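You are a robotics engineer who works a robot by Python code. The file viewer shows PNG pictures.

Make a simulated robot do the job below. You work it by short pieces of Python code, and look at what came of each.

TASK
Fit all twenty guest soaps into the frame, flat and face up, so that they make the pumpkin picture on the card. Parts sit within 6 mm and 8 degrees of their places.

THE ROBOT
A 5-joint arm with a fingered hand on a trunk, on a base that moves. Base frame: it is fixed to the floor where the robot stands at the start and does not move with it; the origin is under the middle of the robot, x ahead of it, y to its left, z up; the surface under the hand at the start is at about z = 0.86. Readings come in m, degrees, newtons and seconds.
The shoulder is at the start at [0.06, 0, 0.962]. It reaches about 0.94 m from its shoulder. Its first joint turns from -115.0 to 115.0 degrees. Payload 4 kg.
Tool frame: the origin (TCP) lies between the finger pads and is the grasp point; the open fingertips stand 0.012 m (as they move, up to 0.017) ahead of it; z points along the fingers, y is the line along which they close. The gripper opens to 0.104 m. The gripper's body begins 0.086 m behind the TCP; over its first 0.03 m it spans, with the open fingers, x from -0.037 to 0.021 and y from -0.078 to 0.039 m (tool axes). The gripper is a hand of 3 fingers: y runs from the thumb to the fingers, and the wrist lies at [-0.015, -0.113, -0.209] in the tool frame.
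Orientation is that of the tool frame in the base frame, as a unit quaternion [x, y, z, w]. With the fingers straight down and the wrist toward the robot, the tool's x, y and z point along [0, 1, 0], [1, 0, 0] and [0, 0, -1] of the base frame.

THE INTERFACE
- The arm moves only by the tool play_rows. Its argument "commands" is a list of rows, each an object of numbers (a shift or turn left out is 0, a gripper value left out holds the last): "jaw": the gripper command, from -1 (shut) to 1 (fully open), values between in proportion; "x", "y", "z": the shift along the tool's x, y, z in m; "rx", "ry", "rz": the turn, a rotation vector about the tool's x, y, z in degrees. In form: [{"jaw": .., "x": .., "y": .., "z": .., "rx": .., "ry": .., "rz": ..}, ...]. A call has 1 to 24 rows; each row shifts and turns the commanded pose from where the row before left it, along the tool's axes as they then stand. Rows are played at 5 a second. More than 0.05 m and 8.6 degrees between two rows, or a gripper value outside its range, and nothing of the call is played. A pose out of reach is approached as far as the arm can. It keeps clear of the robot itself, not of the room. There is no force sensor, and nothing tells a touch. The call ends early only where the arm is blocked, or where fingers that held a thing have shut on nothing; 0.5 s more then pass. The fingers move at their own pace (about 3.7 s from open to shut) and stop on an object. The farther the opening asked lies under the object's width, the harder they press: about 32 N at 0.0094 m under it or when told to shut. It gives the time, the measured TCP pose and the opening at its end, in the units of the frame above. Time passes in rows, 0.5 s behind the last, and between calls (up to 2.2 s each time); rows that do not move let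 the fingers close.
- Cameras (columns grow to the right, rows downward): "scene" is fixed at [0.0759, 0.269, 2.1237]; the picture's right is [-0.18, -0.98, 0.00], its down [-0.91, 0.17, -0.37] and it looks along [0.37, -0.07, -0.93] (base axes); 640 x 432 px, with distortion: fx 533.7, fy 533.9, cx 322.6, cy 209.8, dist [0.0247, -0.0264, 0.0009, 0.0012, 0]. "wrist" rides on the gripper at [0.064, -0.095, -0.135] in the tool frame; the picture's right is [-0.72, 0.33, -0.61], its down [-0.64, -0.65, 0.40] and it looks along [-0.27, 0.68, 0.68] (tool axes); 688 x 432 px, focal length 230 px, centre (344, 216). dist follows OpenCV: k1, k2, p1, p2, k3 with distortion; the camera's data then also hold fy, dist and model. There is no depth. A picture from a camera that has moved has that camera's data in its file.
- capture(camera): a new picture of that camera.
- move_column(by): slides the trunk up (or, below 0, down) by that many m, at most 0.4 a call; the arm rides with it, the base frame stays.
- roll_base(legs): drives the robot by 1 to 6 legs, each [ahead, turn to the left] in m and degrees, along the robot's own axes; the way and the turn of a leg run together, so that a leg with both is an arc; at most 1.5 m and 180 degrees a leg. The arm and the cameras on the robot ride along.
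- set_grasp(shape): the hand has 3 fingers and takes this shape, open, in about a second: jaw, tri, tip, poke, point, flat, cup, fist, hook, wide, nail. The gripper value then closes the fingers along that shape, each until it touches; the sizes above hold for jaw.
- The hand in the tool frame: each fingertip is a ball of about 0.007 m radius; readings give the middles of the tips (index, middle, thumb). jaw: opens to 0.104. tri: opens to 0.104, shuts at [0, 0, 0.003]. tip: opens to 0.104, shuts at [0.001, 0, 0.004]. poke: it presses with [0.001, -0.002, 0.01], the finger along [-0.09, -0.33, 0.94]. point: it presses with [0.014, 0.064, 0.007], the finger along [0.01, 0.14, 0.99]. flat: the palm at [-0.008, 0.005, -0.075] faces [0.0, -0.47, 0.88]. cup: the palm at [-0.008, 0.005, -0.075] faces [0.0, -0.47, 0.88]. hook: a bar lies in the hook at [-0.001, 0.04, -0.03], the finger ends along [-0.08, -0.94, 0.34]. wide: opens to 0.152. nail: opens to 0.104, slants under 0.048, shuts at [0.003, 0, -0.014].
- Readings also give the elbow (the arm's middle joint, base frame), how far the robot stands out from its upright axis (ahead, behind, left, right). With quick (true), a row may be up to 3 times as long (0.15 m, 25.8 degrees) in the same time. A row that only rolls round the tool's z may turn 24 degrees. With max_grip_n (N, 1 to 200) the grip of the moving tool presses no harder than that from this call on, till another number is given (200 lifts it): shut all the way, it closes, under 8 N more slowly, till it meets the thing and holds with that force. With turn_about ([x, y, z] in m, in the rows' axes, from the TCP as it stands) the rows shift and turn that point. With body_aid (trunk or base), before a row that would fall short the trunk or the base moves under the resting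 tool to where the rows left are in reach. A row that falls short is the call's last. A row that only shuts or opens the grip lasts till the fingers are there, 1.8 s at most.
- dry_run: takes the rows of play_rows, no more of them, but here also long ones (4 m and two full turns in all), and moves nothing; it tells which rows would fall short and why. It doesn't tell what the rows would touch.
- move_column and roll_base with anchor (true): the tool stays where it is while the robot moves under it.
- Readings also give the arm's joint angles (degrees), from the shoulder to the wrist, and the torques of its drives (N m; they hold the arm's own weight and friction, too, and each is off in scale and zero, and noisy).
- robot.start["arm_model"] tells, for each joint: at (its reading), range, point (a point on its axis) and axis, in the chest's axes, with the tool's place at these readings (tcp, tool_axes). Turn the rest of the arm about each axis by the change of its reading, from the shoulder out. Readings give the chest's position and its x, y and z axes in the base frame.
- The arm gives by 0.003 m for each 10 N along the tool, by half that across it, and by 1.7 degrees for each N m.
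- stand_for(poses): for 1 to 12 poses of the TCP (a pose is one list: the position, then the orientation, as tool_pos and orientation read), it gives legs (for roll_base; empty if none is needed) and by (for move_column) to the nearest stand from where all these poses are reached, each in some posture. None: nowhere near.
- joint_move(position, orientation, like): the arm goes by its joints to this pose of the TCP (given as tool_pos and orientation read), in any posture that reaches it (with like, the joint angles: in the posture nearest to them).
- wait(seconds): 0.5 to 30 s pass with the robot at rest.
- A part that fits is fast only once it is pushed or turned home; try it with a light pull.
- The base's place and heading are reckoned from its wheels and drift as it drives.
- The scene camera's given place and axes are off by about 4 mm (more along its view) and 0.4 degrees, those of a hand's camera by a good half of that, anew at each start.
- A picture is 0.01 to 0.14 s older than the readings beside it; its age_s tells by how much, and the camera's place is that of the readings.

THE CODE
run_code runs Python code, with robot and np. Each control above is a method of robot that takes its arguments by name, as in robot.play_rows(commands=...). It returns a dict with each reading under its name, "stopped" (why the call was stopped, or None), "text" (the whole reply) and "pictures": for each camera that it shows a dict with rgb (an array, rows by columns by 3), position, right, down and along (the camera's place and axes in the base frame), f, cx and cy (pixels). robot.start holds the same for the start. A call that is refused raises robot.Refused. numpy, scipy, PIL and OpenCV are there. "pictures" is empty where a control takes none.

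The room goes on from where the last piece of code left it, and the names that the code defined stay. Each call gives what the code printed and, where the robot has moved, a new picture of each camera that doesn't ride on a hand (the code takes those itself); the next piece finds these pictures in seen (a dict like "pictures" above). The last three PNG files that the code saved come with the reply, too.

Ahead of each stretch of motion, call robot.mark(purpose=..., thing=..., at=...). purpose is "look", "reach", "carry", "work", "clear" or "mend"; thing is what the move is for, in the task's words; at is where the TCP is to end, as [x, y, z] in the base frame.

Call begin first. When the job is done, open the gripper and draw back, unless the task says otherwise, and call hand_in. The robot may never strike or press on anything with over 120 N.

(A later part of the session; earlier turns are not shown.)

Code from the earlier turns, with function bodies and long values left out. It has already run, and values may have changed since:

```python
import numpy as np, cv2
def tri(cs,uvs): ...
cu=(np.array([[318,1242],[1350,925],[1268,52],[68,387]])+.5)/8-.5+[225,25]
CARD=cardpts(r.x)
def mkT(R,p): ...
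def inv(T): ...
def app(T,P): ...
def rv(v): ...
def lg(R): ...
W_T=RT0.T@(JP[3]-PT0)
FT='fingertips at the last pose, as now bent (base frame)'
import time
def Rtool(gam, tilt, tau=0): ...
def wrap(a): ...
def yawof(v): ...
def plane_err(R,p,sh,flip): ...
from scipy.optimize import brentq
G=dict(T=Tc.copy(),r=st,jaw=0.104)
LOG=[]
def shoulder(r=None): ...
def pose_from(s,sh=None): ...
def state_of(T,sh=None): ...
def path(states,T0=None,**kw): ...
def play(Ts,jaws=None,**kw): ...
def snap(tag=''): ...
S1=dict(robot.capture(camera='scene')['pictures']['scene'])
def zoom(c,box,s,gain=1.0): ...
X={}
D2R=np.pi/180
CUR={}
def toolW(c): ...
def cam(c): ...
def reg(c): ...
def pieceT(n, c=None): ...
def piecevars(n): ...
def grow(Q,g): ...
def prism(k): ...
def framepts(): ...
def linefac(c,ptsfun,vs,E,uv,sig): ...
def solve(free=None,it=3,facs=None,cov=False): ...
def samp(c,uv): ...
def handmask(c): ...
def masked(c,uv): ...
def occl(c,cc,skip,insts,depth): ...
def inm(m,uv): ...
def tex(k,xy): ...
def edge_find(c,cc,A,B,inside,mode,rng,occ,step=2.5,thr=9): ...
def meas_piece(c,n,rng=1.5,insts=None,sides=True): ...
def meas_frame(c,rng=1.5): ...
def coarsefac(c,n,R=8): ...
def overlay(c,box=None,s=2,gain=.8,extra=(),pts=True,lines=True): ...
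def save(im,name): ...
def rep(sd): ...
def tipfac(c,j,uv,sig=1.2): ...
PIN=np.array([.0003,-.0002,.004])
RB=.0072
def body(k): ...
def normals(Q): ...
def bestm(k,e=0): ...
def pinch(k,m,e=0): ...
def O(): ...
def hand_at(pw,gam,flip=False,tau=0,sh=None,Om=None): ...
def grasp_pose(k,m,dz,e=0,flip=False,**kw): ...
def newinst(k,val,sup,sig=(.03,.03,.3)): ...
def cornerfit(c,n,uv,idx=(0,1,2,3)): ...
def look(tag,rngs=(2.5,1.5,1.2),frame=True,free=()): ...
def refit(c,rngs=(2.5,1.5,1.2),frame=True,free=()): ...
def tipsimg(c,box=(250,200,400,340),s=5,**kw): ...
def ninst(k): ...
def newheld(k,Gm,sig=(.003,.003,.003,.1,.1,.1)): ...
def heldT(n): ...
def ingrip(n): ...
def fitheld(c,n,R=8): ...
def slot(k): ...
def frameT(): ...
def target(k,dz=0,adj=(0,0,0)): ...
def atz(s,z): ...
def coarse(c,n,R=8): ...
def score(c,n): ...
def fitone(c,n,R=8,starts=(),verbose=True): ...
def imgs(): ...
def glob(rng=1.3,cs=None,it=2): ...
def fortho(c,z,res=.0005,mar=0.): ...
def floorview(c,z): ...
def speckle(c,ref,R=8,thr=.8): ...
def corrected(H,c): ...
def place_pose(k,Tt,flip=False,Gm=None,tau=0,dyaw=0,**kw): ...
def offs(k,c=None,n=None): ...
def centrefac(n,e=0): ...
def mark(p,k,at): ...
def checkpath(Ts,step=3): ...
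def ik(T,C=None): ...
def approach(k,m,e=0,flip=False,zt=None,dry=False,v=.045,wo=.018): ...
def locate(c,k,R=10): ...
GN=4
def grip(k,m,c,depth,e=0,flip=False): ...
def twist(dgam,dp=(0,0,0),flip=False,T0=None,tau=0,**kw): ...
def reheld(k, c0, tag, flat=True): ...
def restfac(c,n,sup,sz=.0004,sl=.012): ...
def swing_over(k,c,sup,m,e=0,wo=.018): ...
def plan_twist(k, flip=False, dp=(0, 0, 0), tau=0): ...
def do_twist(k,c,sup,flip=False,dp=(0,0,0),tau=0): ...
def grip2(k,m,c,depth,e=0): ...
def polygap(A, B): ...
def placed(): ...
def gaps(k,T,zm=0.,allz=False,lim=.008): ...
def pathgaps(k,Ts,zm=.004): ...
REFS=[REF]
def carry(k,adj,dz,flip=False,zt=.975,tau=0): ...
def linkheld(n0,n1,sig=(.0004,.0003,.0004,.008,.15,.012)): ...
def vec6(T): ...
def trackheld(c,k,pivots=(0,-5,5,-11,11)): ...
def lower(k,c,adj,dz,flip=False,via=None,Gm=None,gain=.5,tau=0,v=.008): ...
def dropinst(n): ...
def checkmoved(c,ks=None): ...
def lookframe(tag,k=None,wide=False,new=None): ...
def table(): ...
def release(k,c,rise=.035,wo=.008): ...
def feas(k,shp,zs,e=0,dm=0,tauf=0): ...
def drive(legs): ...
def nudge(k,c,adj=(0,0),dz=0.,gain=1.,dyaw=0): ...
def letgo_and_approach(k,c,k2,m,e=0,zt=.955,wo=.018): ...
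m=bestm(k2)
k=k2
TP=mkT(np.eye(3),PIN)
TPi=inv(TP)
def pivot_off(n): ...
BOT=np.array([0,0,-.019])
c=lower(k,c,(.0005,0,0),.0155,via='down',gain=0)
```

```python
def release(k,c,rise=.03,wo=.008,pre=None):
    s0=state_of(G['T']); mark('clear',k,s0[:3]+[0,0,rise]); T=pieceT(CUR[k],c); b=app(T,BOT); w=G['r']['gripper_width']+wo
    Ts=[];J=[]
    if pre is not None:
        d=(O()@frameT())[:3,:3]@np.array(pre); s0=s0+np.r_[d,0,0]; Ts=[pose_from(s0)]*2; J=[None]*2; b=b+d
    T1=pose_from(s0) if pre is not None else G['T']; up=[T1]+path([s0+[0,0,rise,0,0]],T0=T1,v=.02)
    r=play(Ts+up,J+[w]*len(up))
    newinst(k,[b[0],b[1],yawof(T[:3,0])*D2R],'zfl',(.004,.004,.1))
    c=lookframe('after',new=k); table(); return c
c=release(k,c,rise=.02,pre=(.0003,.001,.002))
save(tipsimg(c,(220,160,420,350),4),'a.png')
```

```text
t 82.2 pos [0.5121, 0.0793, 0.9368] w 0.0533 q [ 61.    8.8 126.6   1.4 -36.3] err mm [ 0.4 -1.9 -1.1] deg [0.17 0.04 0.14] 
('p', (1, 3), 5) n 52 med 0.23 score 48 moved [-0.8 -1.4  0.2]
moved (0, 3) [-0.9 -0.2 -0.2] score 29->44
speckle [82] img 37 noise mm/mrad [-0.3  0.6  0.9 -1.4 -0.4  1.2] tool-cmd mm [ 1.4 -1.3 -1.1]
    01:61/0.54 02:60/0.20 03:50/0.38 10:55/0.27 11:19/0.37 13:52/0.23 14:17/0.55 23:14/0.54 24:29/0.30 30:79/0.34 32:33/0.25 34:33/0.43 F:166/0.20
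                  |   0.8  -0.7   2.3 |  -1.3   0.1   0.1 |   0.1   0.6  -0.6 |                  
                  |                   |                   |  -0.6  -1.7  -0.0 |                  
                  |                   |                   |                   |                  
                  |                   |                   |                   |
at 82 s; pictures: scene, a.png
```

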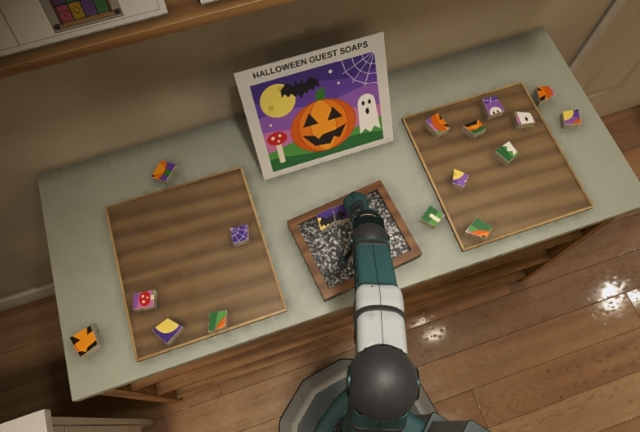

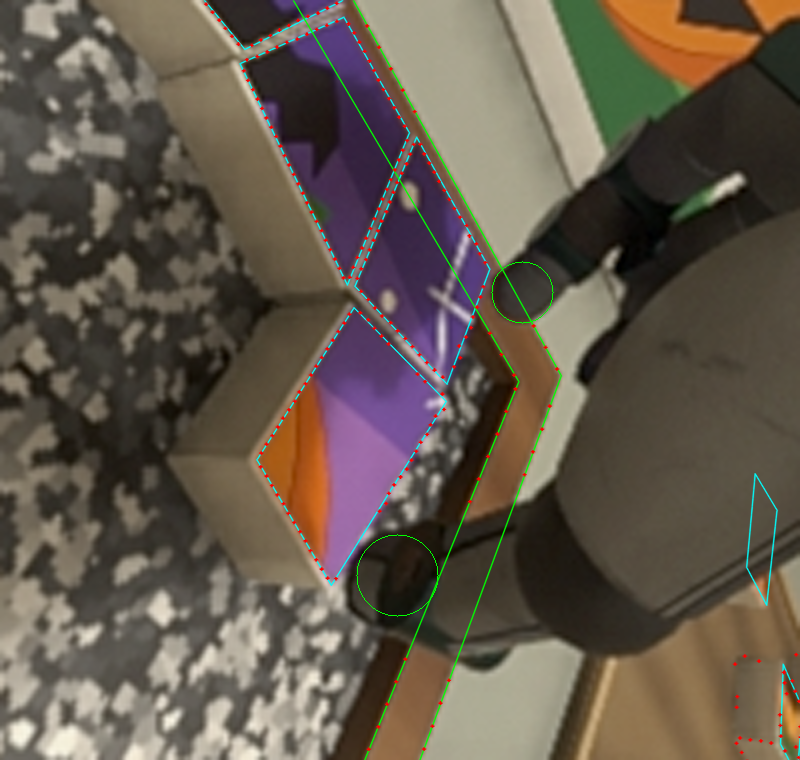

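```python
S3=dict(seen['scene'])
a=zoom(S1,(220,20,410,200),4,1); b=zoom(S3,(220,20,410,200),4,1)
save(np.hstack([b,cv2.absdiff(a,b)]),'a.png')
save(np.hstack([LOG[33]['rgb'],LOG[34]['rgb']]),'b.png')
ca=cam(LOG[10]); p,e=tri([cam(S1),ca],[cu[0],(np.array([773,343])+.5)/3-.5]); print(p,e)
p,e=tri([cam(S1),ca],[cu[2],(np.array([1221,233])+.5)/2-.5]); print(p,e)
```

```text
[0.68311217 0.30904198 0.86354324] [array([ 0. , -0.1]), array([-0.1, -0. ])]
[ 0.88353236 -0.02585258  1.12456123] [array([0.1, 0. ]), array([-0.1, -0.1])]
at 82 s; pictures: a.png, b.png
```

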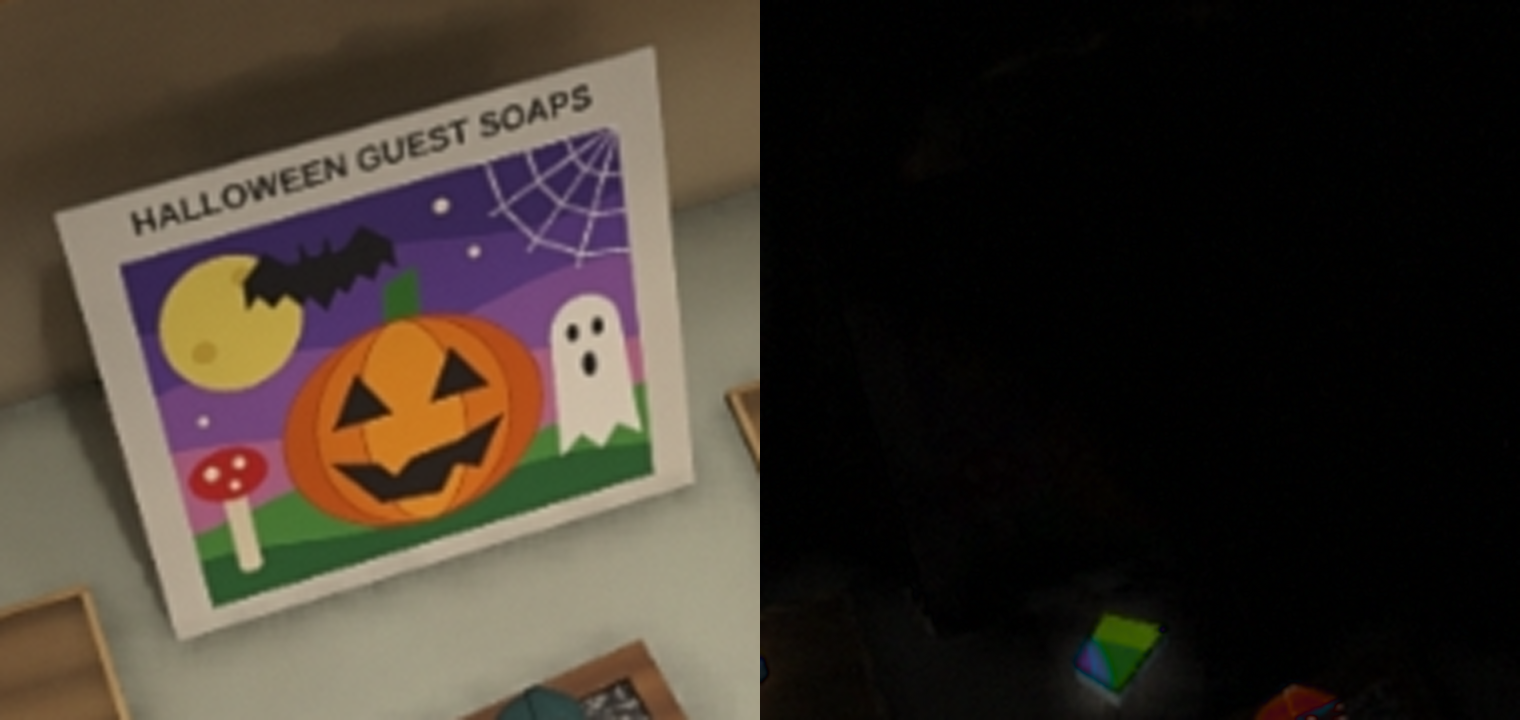

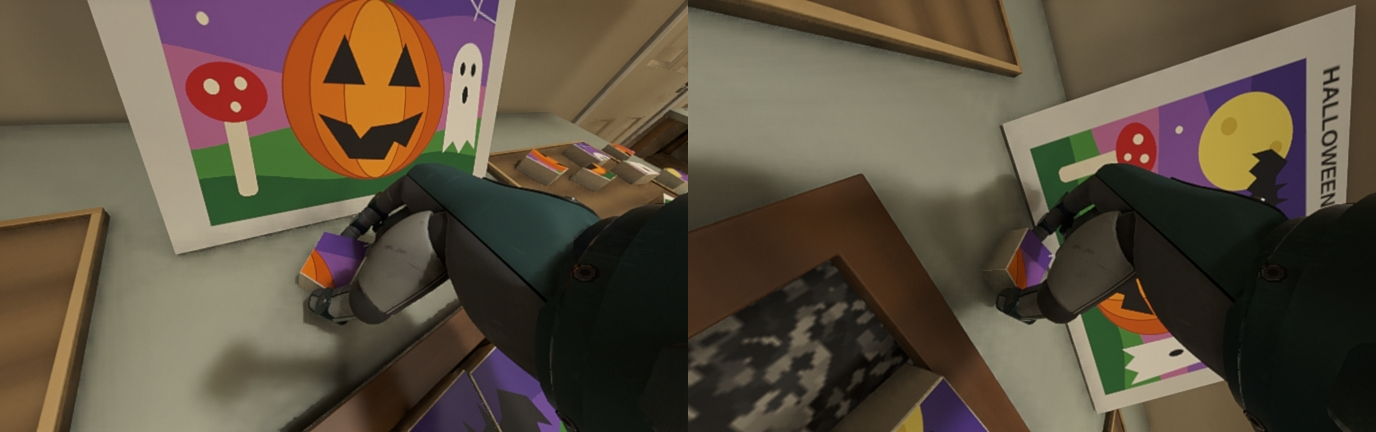

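```python
CN=np.cross(CARD[1]-CARD[0],CARD[3]-CARD[0]); CN/=np.linalg.norm(CN)
KP=np.array([[0,0,.016,.04],[0,.04,-.04,.025],[0,-.02,-.09,.055],[.064,-.095,-.135,.035],[*W_T,.06]])
def cardgap(Ts):
    u=CARD[1]-CARD[0]; v=CARD[3]-CARD[0]; best=9
    for T in Ts:
        P=app(T,KP[:,:3])-CARD[0]; a=np.clip(P@u/(u@u),0,1); b=np.clip(P@v/(v@v),0,1)
        best=min(best,(np.linalg.norm(P-a[:,None]*u-b[:,None]*v,axis=1)-KP[:,3]).min())
    return best
def checkpath(Ts,step=1):
    for T in Ts:
        q,e,ok=ik(T)
        if e>.004 or not ok: print('IK?',T[:3,3].round(3),q.round(1),round(e,4)); return False
    if cardgap(Ts)<.02: print('card',cardgap(Ts)); return False
    return True
SPRING=8.5
def reltilt(n): up=heldT(n)[:3,2]; return np.degrees(np.arctan2(up[0],-up[2]))
def plan_twist(k,flip=False,dp=(0,0,0),tau=0):
    H,t,lean=place_pose(k,target(k,.012),flip,tau=tau); d=t-reltilt(CUR[k])
    if abs(d)<2.5: print('no swivel',d); return 0
    t1=t+np.sign(d)*SPRING
    T0=G['T']; p=app(T0,PIN)+dp; g=yawof(T0[:3,1]); b=yawof(p[:2]-shoulder()[:2]); sh=shoulder()[:2]
    def f(x): R=Rtool(x,t1,tau); return plane_err(R,p-R@PIN,sh,False)
    g1=brentq(f,b-70,b+70); print('place tilt %.1f to %.1f swivel %.1f'%(t,t1,wrap(g1-g)),ik(H)[0].round(1),ik(H)[1:]); return wrap(g1-g)
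def grip(k,m,c,depth,e=0,flip=False):
    H,t,w=grasp_pose(k,m,-depth,e,flip); s1=state_of(H)
    Ts=path([s1+[0,0,.015,0,0],s1],v=.016)
    r=play(Ts+[Ts[-1]],[None]*(len(Ts)-2)+[w+.010]*2+[w-.006],max_grip_n=GN); print('w %.4f'%w,r['fingertips'])
    c=reg(snap('grip')); c['cur']=dict(CUR); old=c['cur'].pop(k); refit(c)
    n=newheld(k,inv(toolW(c))@pieceT(old),(.004,.004,.0007,.01,.01,.15)); c['cur'][k]=n; fitone(c,n); return c
k=(1,2); m=bestm(k)+180; c=approach(k,m,zt=.955)
save(tipsimg(c,(200,160,440,360),3),'a.png')
```

```text
tilt -23.6 w 0.0418 rows 16 [ 20.8  63.1  39.7  34.2 -36. ]
t 85.9 pos [0.752, 0.5619, 0.9098] w 0.062 q [ 20.8  63.8  38.7  34.8 -36. ] err mm [ 2.3 -0.1 -0.9] deg [0.18 0.11 0.11] 
('p', (1, 2), 0) n 90 med 1.01 score 83 moved [ 0.6 -0.6  0. ]
img 38 noise mm/mrad [-0.2  0.7  0.3  0.6  0.1 -0.6] tool-cmd mm [ 2.   0.5 -1.1]
    12:89/0.22
at 86 s; pictures: scene, a.png
```

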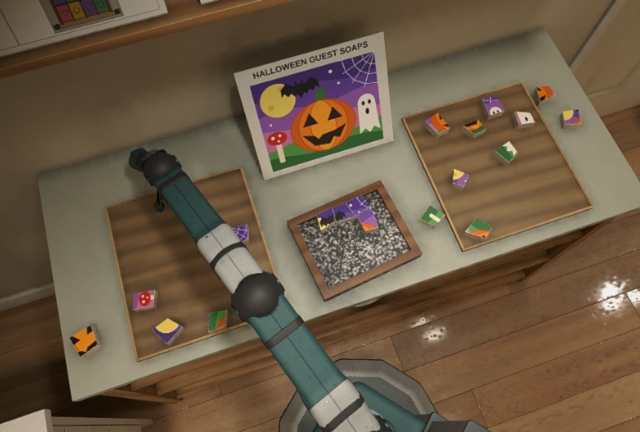

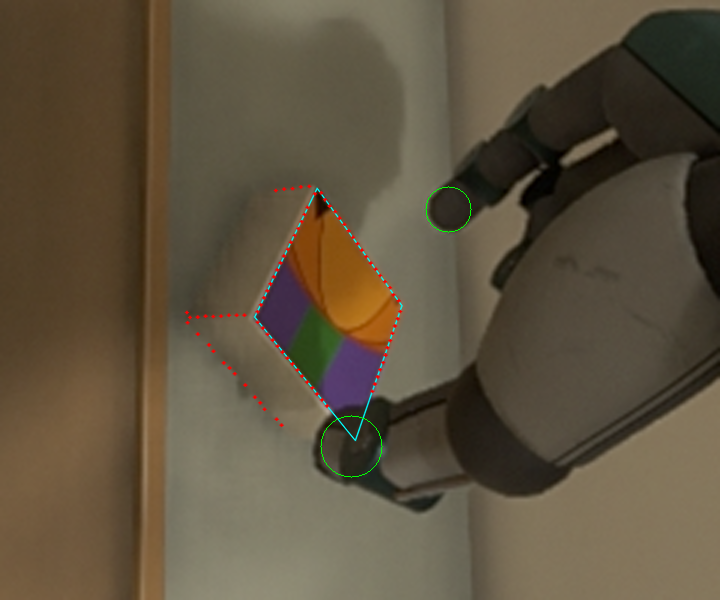

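```python
c=grip2(k,m,c,.003)
dp=(0,0,0)
if not checkpath(twist(plan_twist(k,True),dp)): dp=(.002,-.025,0)
c=do_twist(k,c,G['sup'],flip=True,dp=dp)
save(np.hstack([G['im0'],tipsimg(c,(240,180,420,350),4)]),'a.png')
```

```text
t 88.0 pos [0.75, 0.562, 0.8832] w 0.0401 q [ 20.8  64.4  41.9  30.9 -36. ] err mm [ 0.3 -0.1 -0.6] deg [ 0.14 -0.    0.01] 
w 0.0418 [[-0.0004, 0.0255, 0.0044], [-0.009, -0.0038, -0.0507], [0.0002, -0.0275, 0.0036]]
img 39 noise mm/mrad [0. 0. 0. 0. 0. 0.] tool-cmd mm [-0.5 -0.7 -1.2]
    
('g', (1, 2), 1) n 52 med 0.16 score 48 moved [ 0.2 -0.8  0.2  0.   0.3 -0.1]
pinch in soap frame mm [ 0.4  0.7 -4.4] yaw of closing line 171.4 side tilt -23.5 tau 0.5
place tilt -11.5 to -3.0 swivel -25.5 [ 56.7  44.   72.5 102.  161.4] (0, True)
IK? [0.751 0.561 0.884] [ 22.   74.8  19.6  48.1 -10.8] 0.0056
place tilt -11.5 to -3.0 swivel -27.2 [ 56.7  44.   72.5 102.  161.4] (0, True)
t 90.1 pos [0.7521, 0.5357, 0.8822] w 0.0396 q [24.1 67.8 33.5 41.5 -4.9] err mm [-0.7 -0.5 -1.8] deg [-0.07 -0.05  0.2 ] 
[0.67, -17.82, -0.32, -7.83, 0.07, -0.33, -0.02]
img 40 noise mm/mrad [0. 0. 0. 0. 0. 0.] tool-cmd mm [-0.1 -1.  -0.9]
    
('g', (1, 2), 2) n 64 med 0.21 score 60 moved [-0.3  0.4 -0.5 -0.   0.2  0.5]
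pinch in soap frame mm [ 0.6  0.3 -3.9] yaw of closing line 170.9 side tilt -3.0 tau 0.6
soap at [0.7511 0.5369 0.8831] up dir -143.0 lean 0.8
pinch in soap frame mm [ 0.5  0.4 -4.1] yaw of closing line 170.9 side tilt -2.9 tau 0.4
at 90 s; pictures: scene, a.png
```

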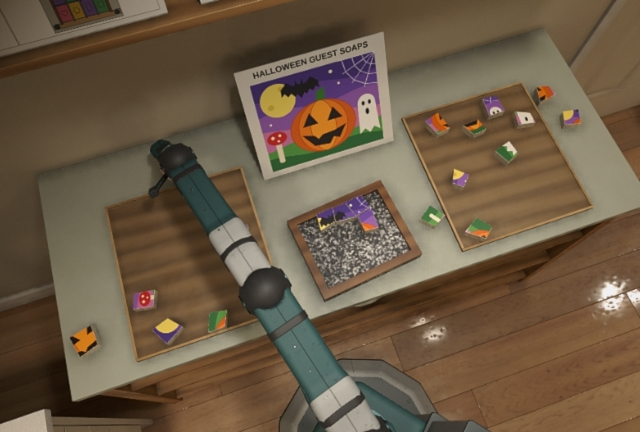

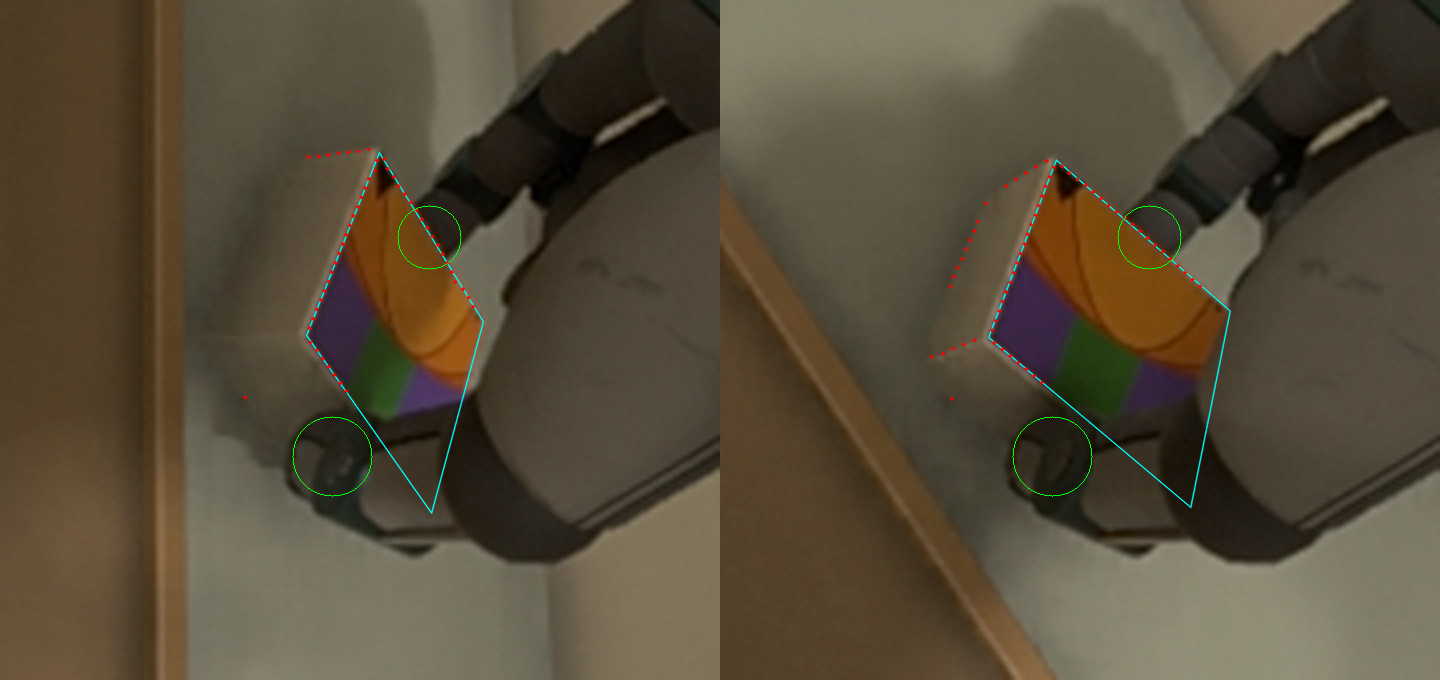

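```python
def pivoted(n,t): return TP@mkT(rv([0,-(t-reltilt(n))*D2R,0]),[0,0,0])@TPi@heldT(n)
def carry(k,adj,dz,flip=False,zt=.975,dry=False,mid=None):
    H,t,lean=place_pose(k,target(k,dz,adj),flip); H,t,lean=place_pose(k,target(k,dz,adj),flip,Gm=pivoted(CUR[k],t))
    s0=state_of(G['T']); s1=state_of(H); print('tilt %.1f lean %.1f'%(t,lean))
    if flip:
        a=np.r_[s0[:2]+.22*(s1-s0)[:2],zt,s0[3:]]; b=np.r_[s0[:2]+.9*(s1-s0)[:2],zt,s0[3:]+.8*(s1-s0)[3:]]
        cp=[atz(s0+np.r_[.03*(s1-s0)[:2],0,0,0],s0[2]+.05),a,b,atz(s1,s1[2]+.02),s1]
    else: cp=[atz(s0,s0[2]+.04),atz(s0+.08*(s1-s0),zt)]+([] if mid is None else [np.r_[mid,zt,(s0+s1)[3:]/2]])+[atz(s1,zt),atz(s1,zt-.02),s1]
    Ts=path(cp,v=.044,w=8.4,ramp=2.5 if flip else 4)
    pg=pathgaps(k,Ts); print(len(Ts),pg,'card %.3f'%cardgap(Ts)); assert checkpath(Ts) and all(g>2.5 for g in pg.values())
    if dry: return Ts
    mark('carry',k,H[:3,3]-[0,0,dz-.012]); r=play(Ts)
    c=lookframe('over',k,wide=True); return c
Ts=carry(k,(-.004,.003,0),.032,flip=True,dry=True)
for T in Ts[::3]: print(T[:3,3].round(3),ik(T)[0].round(0))
c=carry(k,(-.004,.003,0),.032,flip=True)
save(overlay(c,None,2),'a.png')
```

```text
tilt -11.3 lean 0.5
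31 {} card 0.039
[0.751 0.534 0.893] [24. 67. 33. 43. -5.]
[0.714 0.473 0.959] [27. 47. 59. 37. -4.]
[0.676 0.411 0.971] [32. 40. 68. 44. 15.]
[0.648 0.365 0.974] [36. 37. 72. 52. 34.]
[0.622 0.323 0.975] [40. 34. 75. 60. 53.]
[0.597 0.283 0.975] [44. 33. 77. 68. 72.]
[0.573 0.243 0.974] [47. 32. 79. 76. 91.]
[0.549 0.204 0.973] [ 51.  32.  79.  84. 111.]
[0.526 0.167 0.971] [ 54.  34.  78.  93. 131.]
[0.507 0.136 0.962] [ 56.  38.  74. 102. 151.]
[0.499 0.123 0.937] [ 57.  42.  73. 104. 162.]
tilt -11.3 lean 0.5
31 {} card 0.039
t 95.3 pos [0.5337, 0.1789, 0.9693] w 0.0375 q [ 52.9  33.   78.5  89.7 123.9] err mm [ 0.1  0.  -2.4] deg [0.18 0.17 0.06] 
t 97.2 pos [0.4999, 0.1218, 0.9362] w 0.0369 q [ 57.1  42.   72.9 103.4 161.6] err mm [ 0.7 -1.2 -0.5] deg [ 0.01 -0.01  0.16] 
held n 87 score 79 slip [ 0.5 -0.2  0.3  0.4  7.4 -0.5]
pinch in soap frame mm [ 0.4  0.9 -3.8] yaw of closing line 170.5 side tilt -10.4 tau -0.0
speckle [8] img 41 noise mm/mrad [-0.1 -1.3  1.5 -2.7  0.4  2.3] tool-cmd mm [ 1.6 -1.7 -1.9]
    00:29/0.42 01:57/0.71 02:72/0.72 03:85/0.50 12:87/0.25 13:79/0.15 20:17/0.94 22:25/0.41 30:131/0.54 31:41/0.30 F:263/0.76
off (1, 2): up -2.6 left 0.6 z 29.7 mm yaw 0.2 lean(up,left) 0.0 -0.8 {(0, 1): 5.4, (0, 2): 2.7, (0, 3): 4.3, (1, 3): 3.8}
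at 97 s; pictures: scene, a.png
```

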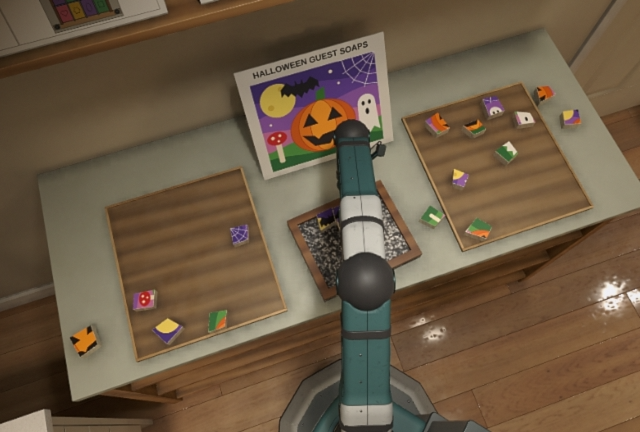

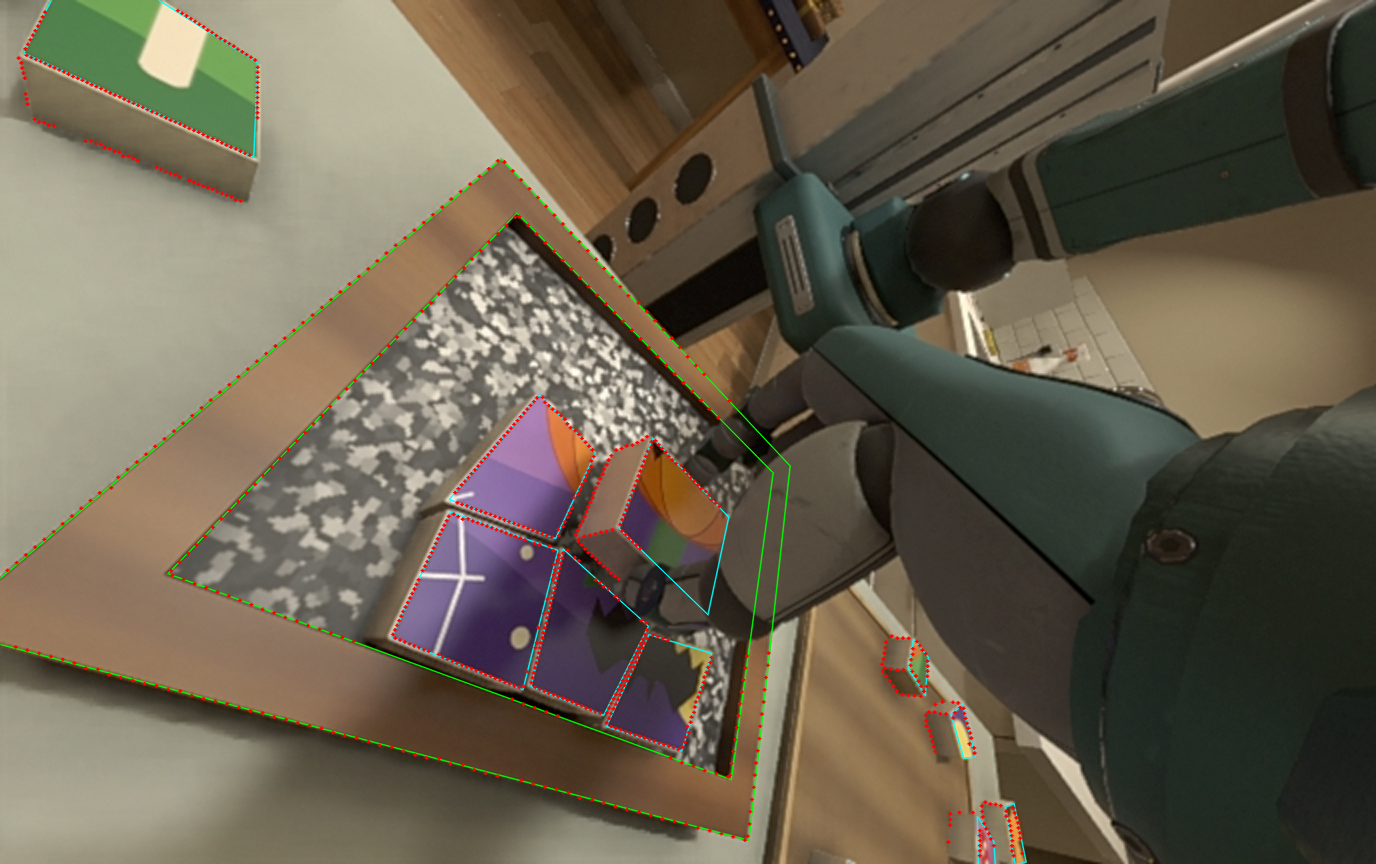

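```python
REFS.append(c); c41=c
for c_ in (LOG[10],LOG[23],LOG[28],LOG[35],LOG[37],S1): print(speckle(c_,c41,thr=.7),end=' ')
t0=time.time(); sd=glob(cs=LOG[-8:]); sd=glob(cs=LOG[-8:]); rep(sd); print(time.time()-t0); refit(c,(1.2,)); print(offs(k,c)); ingrip(CUR[k]); table()
def depth(k): return -app(inv(heldT(CUR[k])),PIN)[2]
```

```text
8 11 6 48 45 61 he [-2.76 -1.27 -1.89  2.04  0.19  2.55] +- [0.22 0.21 0.27 0.57 0.58 0.48]
in [ 0.22 -0.18 -0.92] +- [0.11 0.13 0.13]
sc [ 0.04 -0.67 -0.68  0.03  0.72  0.85] +- [1.55 1.94 0.84 1.46 1.15 0.63]
ztab [858.79] +- [0.27]
ztray [866.78] +- [0.27]
zfl [880.67] +- [0.27]
h [24.29] +- [0.03]
hr [10.69] +- [0.03]
ch [0.55] +- [0.02]
F [478.72 117.18 259.41] +- [0.28 0.25 0.65]
Fd [176.9  221.37  19.72] +- [0.14 0.17 0.02]
ins [1.42] +- [0.05]
sb [0.13] +- [0.08]
5.650373220443726
img 41 noise mm/mrad [ 0.  -0.8  1.5  0.6  0.1  1.4] tool-cmd mm [ 1.1 -2.  -1.9]
    00:28/0.40 01:57/0.46 02:73/0.36 03:99/0.36 12:87/0.25 13:79/0.22 20:19/1.13 22:25/0.38 30:146/0.25 31:41/0.38 F:266/0.61
off (1, 2): up -2.8 left 0.4 z 29.8 mm yaw 0.0 lean(up,left) -0.4 -0.8
pinch in soap frame mm [ 0.1  1.1 -4. ] yaw of closing line 170.7 side tilt -10.3 tau -0.2
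                  |   0.2  -0.8   1.6 |  -1.9   0.0  -0.2 |  -0.5   0.9  -0.5 |                  
                  |                   |                   |  -1.1  -1.5  -0.0 |                  
                  |                   |                   |                   |                  
                  |                   |                   |                   |
at 97 s; pictures: none, as the robot has not moved
```

```python
Glev=heldT(CUR[k])
def insert(k,c,adj,pre,flip=False,extra=.0100,v=.007,dz=None,Gm=None):
    dz=depth(k)+extra if dz is None else dz; s0=state_of(G['T'])
    def st(a,z):
        s=state_of(place_pose(k,target(k,z,(*a,0)),flip,Gm=Gm)[0])
        if abs(s[4]-s0[4])>180: s[4]+=360*np.sign(s0[4]-s[4])
        return s
    Ts=path([st(pre,.027),st(pre,dz+.002),st(pre,dz),st(adj,dz)],v=v,ramp=1.5); assert checkpath(Ts); r=play(Ts); print(r['joint torques']); return lookframe('low',k)
print(G['r']['joint torques'])
c=insert(k,c,(.0015,0),(-.0045,.0015),flip=True)
save(tipsimg(c,(220,170,440,380),3),'a.png')
```

```text
[-0.01, -14.52, -0.29, -6.12, 0.07, 0.65, -0.08]
t 98.7 pos [0.5046, 0.1208, 0.9184] w 0.0367 q [ 57.2  44.1  71.9 102.2 161.6] err mm [-0.  -0.9 -0.6] deg [ 0.12 -0.17 -0.09] 
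[-0.44, -14.21, -0.28, -6.6, 0.05, 0.45, -0.05]
held n 50 score 48 slip [-0.   0.1 -0.2  0.   0.1  0.3]
pinch in soap frame mm [ 0.2  1.1 -4.2] yaw of closing line 171.0 side tilt -10.5 tau -0.2
moved (0, 2) [ 3.1  0.3 -0.1] score 4->43
moved (0, 3) [ 1.5 -0.2 -0.4] score 27->75
speckle [9, 60] img 42 noise mm/mrad [ 0.3 -1.   0.5  0.2  0.4  0.3] tool-cmd mm [ 1.3 -2.  -0.9]
    00:29/0.37 01:43/0.55 02:55/0.33 03:87/0.32 12:51/0.20 13:59/0.14 20:21/0.70 22:23/0.53 30:121/0.32 31:39/0.47 F:265/0.59
off (1, 2): up 2.2 left -2.2 z 13.3 mm yaw -0.2 lean(up,left) -0.4 -0.7 {(0, 1): 2.5, (0, 2): 0.3, (0, 3): 0.4, (1, 3): 1.0}
at 99 s; pictures: scene, a.png
```

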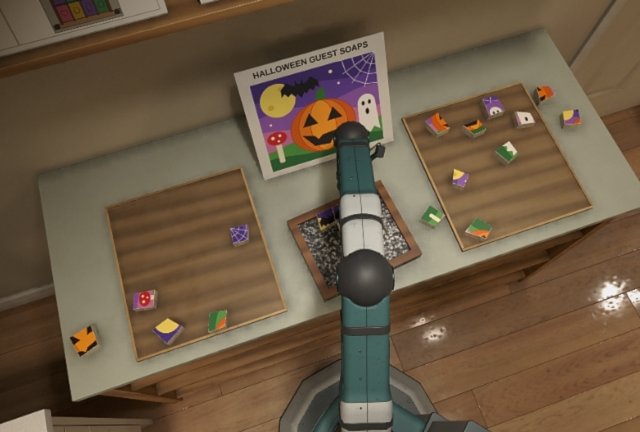

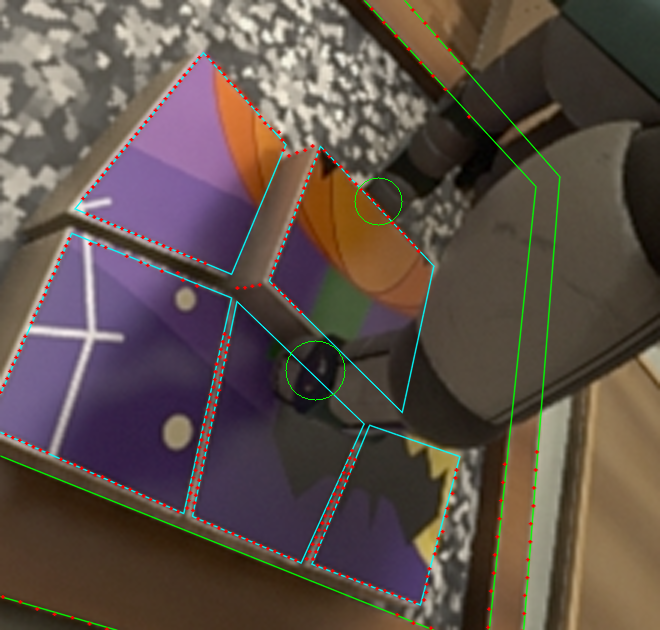

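```python
def rebase(n=12):
    cs=[c for c in imgs() if c.get('stand')==G['stand'] and 'Tc' in c and c['i']>=G.get('since',0)]
    b=np.median([(O()@toolW(c))[:3,3]-c['Tc'][:3,3] for c in cs[-n:]],0)
    for c in cs: c['Tc'][:3,3]+=b
    G['T'][:3,3]+=b; print('rebase',(b*1e3).round(1))
c=release(k,c,rise=.02,pre=(-.0007,.002,0)); rebase()
save(tipsimg(c,(180,170,420,390),3),'a.png')
```

```text
t 100.6 pos [0.504, 0.1212, 0.9374] w 0.0454 q [ 56.9  42.6  71.3 104.3 161.8] err mm [ 0.5 -2.2 -1.6] deg [ 0.28  0.   -0.24] 
('p', (1, 2), 5) n 58 med 0.23 score 52 moved [-1.5  0.4 -1.9]
speckle [11, 61] img 43 noise mm/mrad [-0.6 -1.6  1.1 -3.1 -0.8  1.9] tool-cmd mm [ 2.  -1.5 -2.3]
    00:29/0.51 01:45/0.46 02:68/0.36 03:93/0.59 12:58/0.21 13:76/0.22 20:26/0.75 22:26/0.37 30:145/0.24 31:41/0.48 F:255/0.58
                  |   0.2  -0.7   1.4 |   1.1  -0.7  -0.5 |   0.9   0.2  -0.8 |                  
                  |                   |   0.0   0.6  -2.1 |  -1.1  -1.5  -0.1 |                  
                  |                   |                   |                   |                  
                  |                   |                   |                   |                  
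rebase [ 0.6 -1.2 -1. ]
at 101 s; pictures: scene, a.png
```

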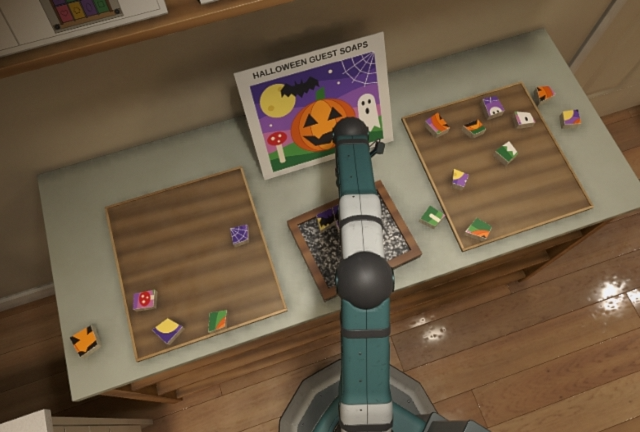

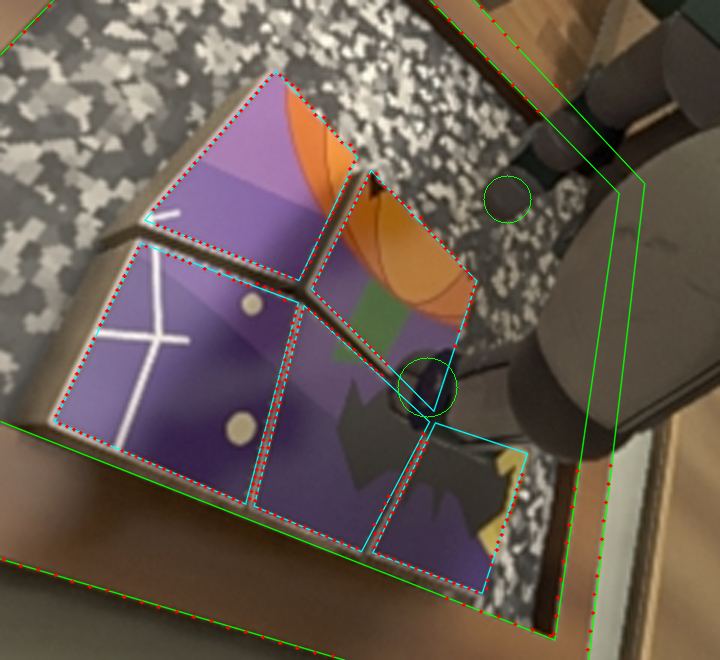

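```python
def approach(k,m,e=0,flip=False,zt=.955,dry=False,wo=.018,mid=None):
    H,t,w=grasp_pose(k,m,.024,e,flip); s0=state_of(G['T']); s1=state_of(H)
    if abs(s0[4])>90:
        zt=max(zt,.965); cp=[np.r_[s0[:2]+.06*(s1-s0)[:2],zt,s0[3:]+.12*(s1-s0)[3:]],np.r_[s0[:2]+.8*(s1-s0)[:2],zt,s0[3:]+.92*(s1-s0)[3:]],s1]
    else: cp=[atz(s0+.05*(s1-s0),max(zt,s0[2]))]+([] if mid is None else [np.r_[mid,zt,(s0+s1)[3:]/2]])+[atz(s0+.95*(s1-s0),zt),s1]
    Ts=path(cp,v=.046,w=8.4,ramp=2.5); print('tilt %.1f w %.4f rows %d card %.3f'%(t,w,len(Ts),cardgap(Ts)),ik(H)[0].round(1))
    assert checkpath(Ts)
    if dry: return Ts
    mark('reach',k,H[:3,3]-[0,0,.028]); play(Ts,w+wo)
    c=reg(snap('hover')); c['cur']=dict(CUR); locate(c,k); return c
k=(2,2); m=bestm(k); c=approach(k,m)
save(tipsimg(c,(200,160,440,360),3),'a.png')
```

```text
tilt 28.3 w 0.0518 rows 27 card 0.166 [ -9.1  31.8 100.8   2.1  41.9]
t 105.9 pos [0.3744, 0.7003, 0.9318] w 0.0693 q [ -3.9  24.2 107.4   7.7  47.9] err mm [ 4.8  0.7 -1.4] deg [-0.19 -0.35 -0.32] 
t 107.0 pos [0.3582, 0.7685, 0.9071] w 0.0693 q [ -8.9  32.4 100.1   2.4  41.7] err mm [ 4.2  1.8 -3.4] deg [ 0.18 -0.21  0.24] 
('p', (2, 2), 0) n 55 med 0.81 score 52 moved [ 2.1 -0.4 -0.1]
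img 44 noise mm/mrad [-0.3 -0.   0.2  0.3 -0.2 -1.2] tool-cmd mm [ 3.8  1.  -3.3]
    20:54/0.20 22:57/0.22
at 107 s; pictures: scene, a.png
```

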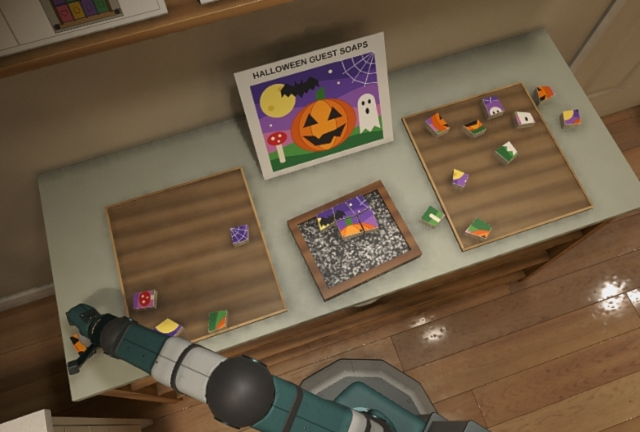

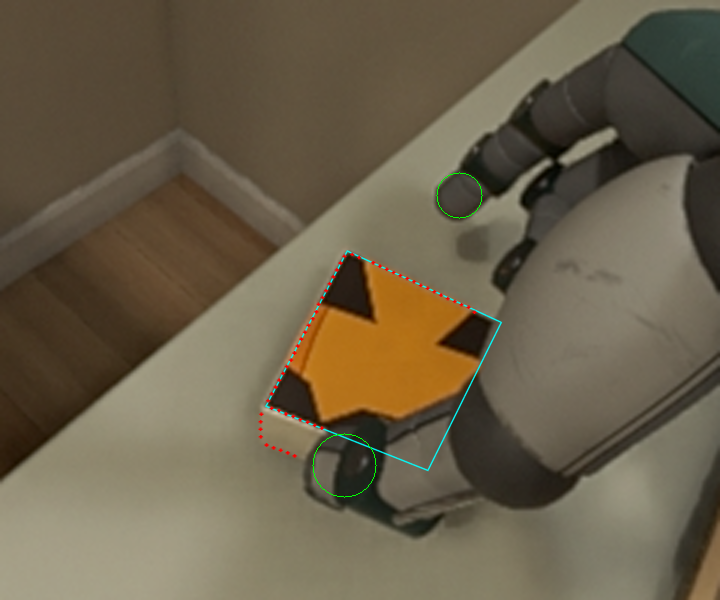

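```python
def cmd_probe(tips=None):
    dr=lambda row:np.array(robot.dry_run(commands=[row])[FT])
    t0=dr({'x':0}); cols=[-(dr({ax:-1.5})-t0).mean(0)/1.5 for ax in 'xyz']
    p=(t0+dr({'rx':180})+dr({'ry':180})+dr({'rz':180})).mean(0)/4
    u,_,v=np.linalg.svd(np.array(cols).T); return mkT(u@v,p),(t0-p)@(u@v)
def sync(verbose=True):
    T,tips=cmd_probe(); d=(T[:3,3]-G['T'][:3,3])*1e3; a=lg(T[:3,:3]@G['T'][:3,:3].T)/D2R
    if verbose and (np.abs(d).max()>.4 or np.abs(a).max()>.08): print('sync',d.round(1),a.round(2))
    G['T']=T; G['tips']=tips
t0=time.time(); sync(); print(time.time()-t0,G['tips'].round(4),G['r']['fingertips'])
_play=play
def play(Ts,jaws=None,**kw):
    r=_play(Ts,jaws,**kw); sync(); return r
c['Tc']=G['T'].copy(); print(((O()@toolW(c))[:3,3]-G['T'][:3,3])*1e3)
```

```text
sync [-0.1  0.6 -1. ] [-0.06 -0.04  0.02]
4.118221998214722 [[ 0.0003  0.0419  0.004 ]
 [-0.009  -0.0041 -0.0475]
 [ 0.0007 -0.0431  0.0031]] [[-0.0005, 0.0426, 0.0043], [-0.009, -0.0037, -0.048], [-0.0003, -0.0431, 0.0031]]
[ 3.9101509   0.32958387 -2.28222302]
at 107 s; pictures: scene
```

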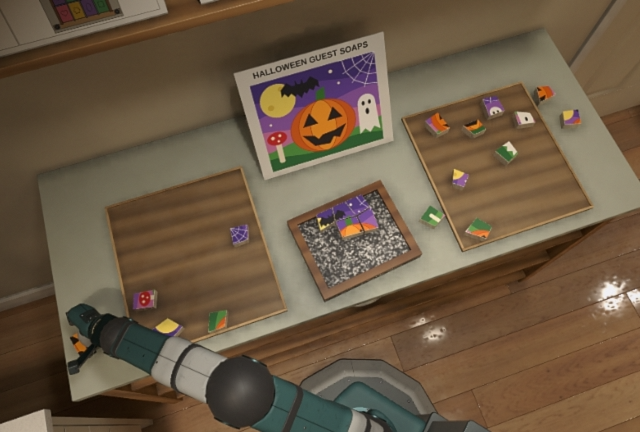

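```python
for c_ in LOG[24:]:
    r_=c_['r']; print(c_['i'],c_['tag'],r_['robot x, y, heading'],r_['chest position'],r_['chest axes'][0],r_['chest axes'][2][:2],r_['joint torques'][0])
c=look('hover'); 
```

```text
24 driven [-0.0102, 0.1525, 48.2] [-0.01, 0.1548, 1.0322] [0.6679, 0.7443, -0.0006] [0.0004, 0.0006] 0.1
25 hover [-0.0103, 0.1523, 48.2] [-0.0104, 0.1543, 1.0322] [0.668, 0.7442, -0.0001] [0.0, 0.0002] -0.53
26 grip [-0.0103, 0.1523, 48.2] [-0.0104, 0.1543, 1.0322] [0.668, 0.7442, -0.0001] [0.0, 0.0001] 0.12
27 tw [-0.0103, 0.1523, 48.2] [-0.0111, 0.1548, 1.0308] [0.6679, 0.7442, -0.0001] [0.0, 0.0001] -0.45
28 over [-0.0103, 0.1523, 48.2] [-0.0111, 0.1548, 1.0308] [0.668, 0.7442, 0.0] [0.0, 0.0] 0.33
29 over [-0.0103, 0.1523, 48.2] [-0.0111, 0.1548, 1.0308] [0.668, 0.7442, 0.0] [0.0, 0.0] 0.33
30 low [-0.0103, 0.1523, 48.2] [-0.0114, 0.1547, 1.0309] [0.6679, 0.7442, 0.0003] [-0.0004, -0.0001] -0.45
31 nudge [-0.0103, 0.1523, 48.2] [-0.0114, 0.1548, 1.0308] [0.6679, 0.7442, 0.0002] [-0.0004, 0.0001] 1.4
32 hover [-0.0103, 0.1523, 48.2] [-0.0111, 0.1548, 1.0308] [0.668, 0.7442, 0.0] [0.0, 0.0] 0.83
33 grip [-0.0103, 0.1523, 48.2] [-0.011, 0.1547, 1.0308] [0.668, 0.7442, 0.0] [0.0001, 0.0] -0.01
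34 tw [-0.0103, 0.1524, 48.2] [-0.0111, 0.1547, 1.0308] [0.6679, 0.7442, 0.0] [0.0, 0.0] -0.24
35 over [-0.0103, 0.1524, 48.2] [-0.011, 0.1547, 1.0308] [0.668, 0.7442, 0.0] [0.0001, 0.0] 0.25
36 low [-0.0103, 0.1523, 48.2] [-0.0115, 0.1547, 1.0309] [0.668, 0.7441, 0.0003] [-0.0004, -0.0001] -1.23
37 after [-0.0103, 0.1524, 48.2] [-0.0111, 0.1547, 1.0308] [0.668, 0.7442, 0.0] [0.0, 0.0] 0.69
38 hover [-0.0103, 0.1523, 48.2] [-0.0111, 0.1548, 1.0308] [0.6679, 0.7442, 0.0] [0.0, 0.0001] -0.45
39 grip [-0.0103, 0.1524, 48.2] [-0.011, 0.1548, 1.0308] [0.6679, 0.7442, -0.0001] [0.0001, 0.0001] 0.03
40 tw [-0.0103, 0.1524, 48.2] [-0.0111, 0.1548, 1.0308] [0.6679, 0.7442, -0.0001] [0.0, 0.0001] 0.67
41 over [-0.0103, 0.1524, 48.2] [-0.011, 0.1547, 1.0308] [0.6679, 0.7442, 0.0] [0.0001, 0.0] -0.01
42 low [-0.0103, 0.1523, 48.2] [-0.0112, 0.1548, 1.0308] [0.668, 0.7442, 0.0] [-0.0001, 0.0] -0.44
43 after [-0.0103, 0.1524, 48.2] [-0.011, 0.1548, 1.0308] [0.6679, 0.7442, -0.0001] [0.0002, 0.0] 0.9
44 hover [-0.0103, 0.1523, 48.2] [-0.0112, 0.1547, 1.0308] [0.668, 0.7442, 0.0001] [0.0, -0.0001] -0.52
img 45 noise mm/mrad [-0.3 -0.   0.2  0.3 -0.3 -1.1] tool-cmd mm [ 3.9  0.3 -2.3]
    20:52/0.21 22:57/0.23
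at 107 s; pictures: none, as the robot has not moved
```

```python
def sample(fun,n=200,v=0.045,w=7.8,ramp=2.0,minrows=1):
    us=np.linspace(0,1,n+1); Ts=[fun(u) for u in us]
    ds=[max(np.linalg.norm(b[:3,3]-a[:3,3])/v,np.degrees(np.linalg.norm(lg(a[:3,:3].T@b[:3,:3])))/w)+1e-9 for a,b in zip(Ts,Ts[1:])]
    L=np.r_[0,np.cumsum(ds)]; N=minrows
    while True:
        i=np.arange(N); sp=np.minimum(1,np.minimum((i+.7)/(ramp+.7),((N-i-.3)/(ramp+.7))**1.6))
        if sp.sum()>=L[-1]: break
        N+=1
    return [fun(np.interp(x,L,us)) for x in np.cumsum(sp)/sp.sum()*L[-1]]
G['since']=44
c=grip2(k,m,c,.003); c=do_twist(k,c,G['sup'],dp=(0,-.008,0))
save(np.hstack([G['im0'],tipsimg(c,(240,180,420,350),4)]),'a.png')
```

```text
t 109.4 pos [0.3534, 0.7666, 0.8823] w 0.0484 q [ -9.1  34.7 101.6  -1.7  41.9] err mm [-0.5 -0.  -1.3] deg [-0.1  -0.05 -0.13] 
w 0.0516 [[0.0002, 0.0309, 0.0038], [-0.0095, -0.0026, -0.05], [-0.0005, -0.0335, 0.0031]]
img 46 noise mm/mrad [ 0.  -0.4  0.4 -0.2  0.4  0.4] tool-cmd mm [-0.2  0.7 -1.7]
    20:18/0.71
('g', (2, 2), 1) n 62 med 0.21 score 58 moved [-0.5  1.   0.3 -0.  -0.1  0.3]
pinch in soap frame mm [-0.3 -0.4 -5.1] yaw of closing line -4.7 side tilt 28.6 tau -0.1
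place tilt -15.9 to -24.4 swivel 64.8 [ 58.    3.2 137.3  -0.4 -25.3] (0, True)
t 112.8 pos [0.3509, 0.7614, 0.8848] w 0.0475 q [-12.9  34.6  97.    5.2 -36.9] err mm [-0.5  0.8  0.9] deg [0.17 0.14 0.07] 
sync [-0.   0.4  0.1] [-0.    0.02 -0.01]
[0.34, -12.83, -0.36, -6.78, 0.04, -0.4, -0.01]
img 47 noise mm/mrad [0. 0. 0. 0. 0. 0.] tool-cmd mm [-0.8  1.   0.6]
    
('g', (2, 2), 2) n 79 med 0.22 score 76 moved [ 0.4  0.5 -0.5 -4.9  0.4 -0.5]
pinch in soap frame mm [-0.7 -0.5 -4.7] yaw of closing line -4.2 side tilt -19.2 tau -0.1
soap at [0.349  0.7629 0.8854] up dir 93.9 lean 4.9
pinch in soap frame mm [-0.8 -0.4 -4.5] yaw of closing line -4.3 side tilt -19.3 tau -0.0
at 113 s; pictures: scene, a.png
```

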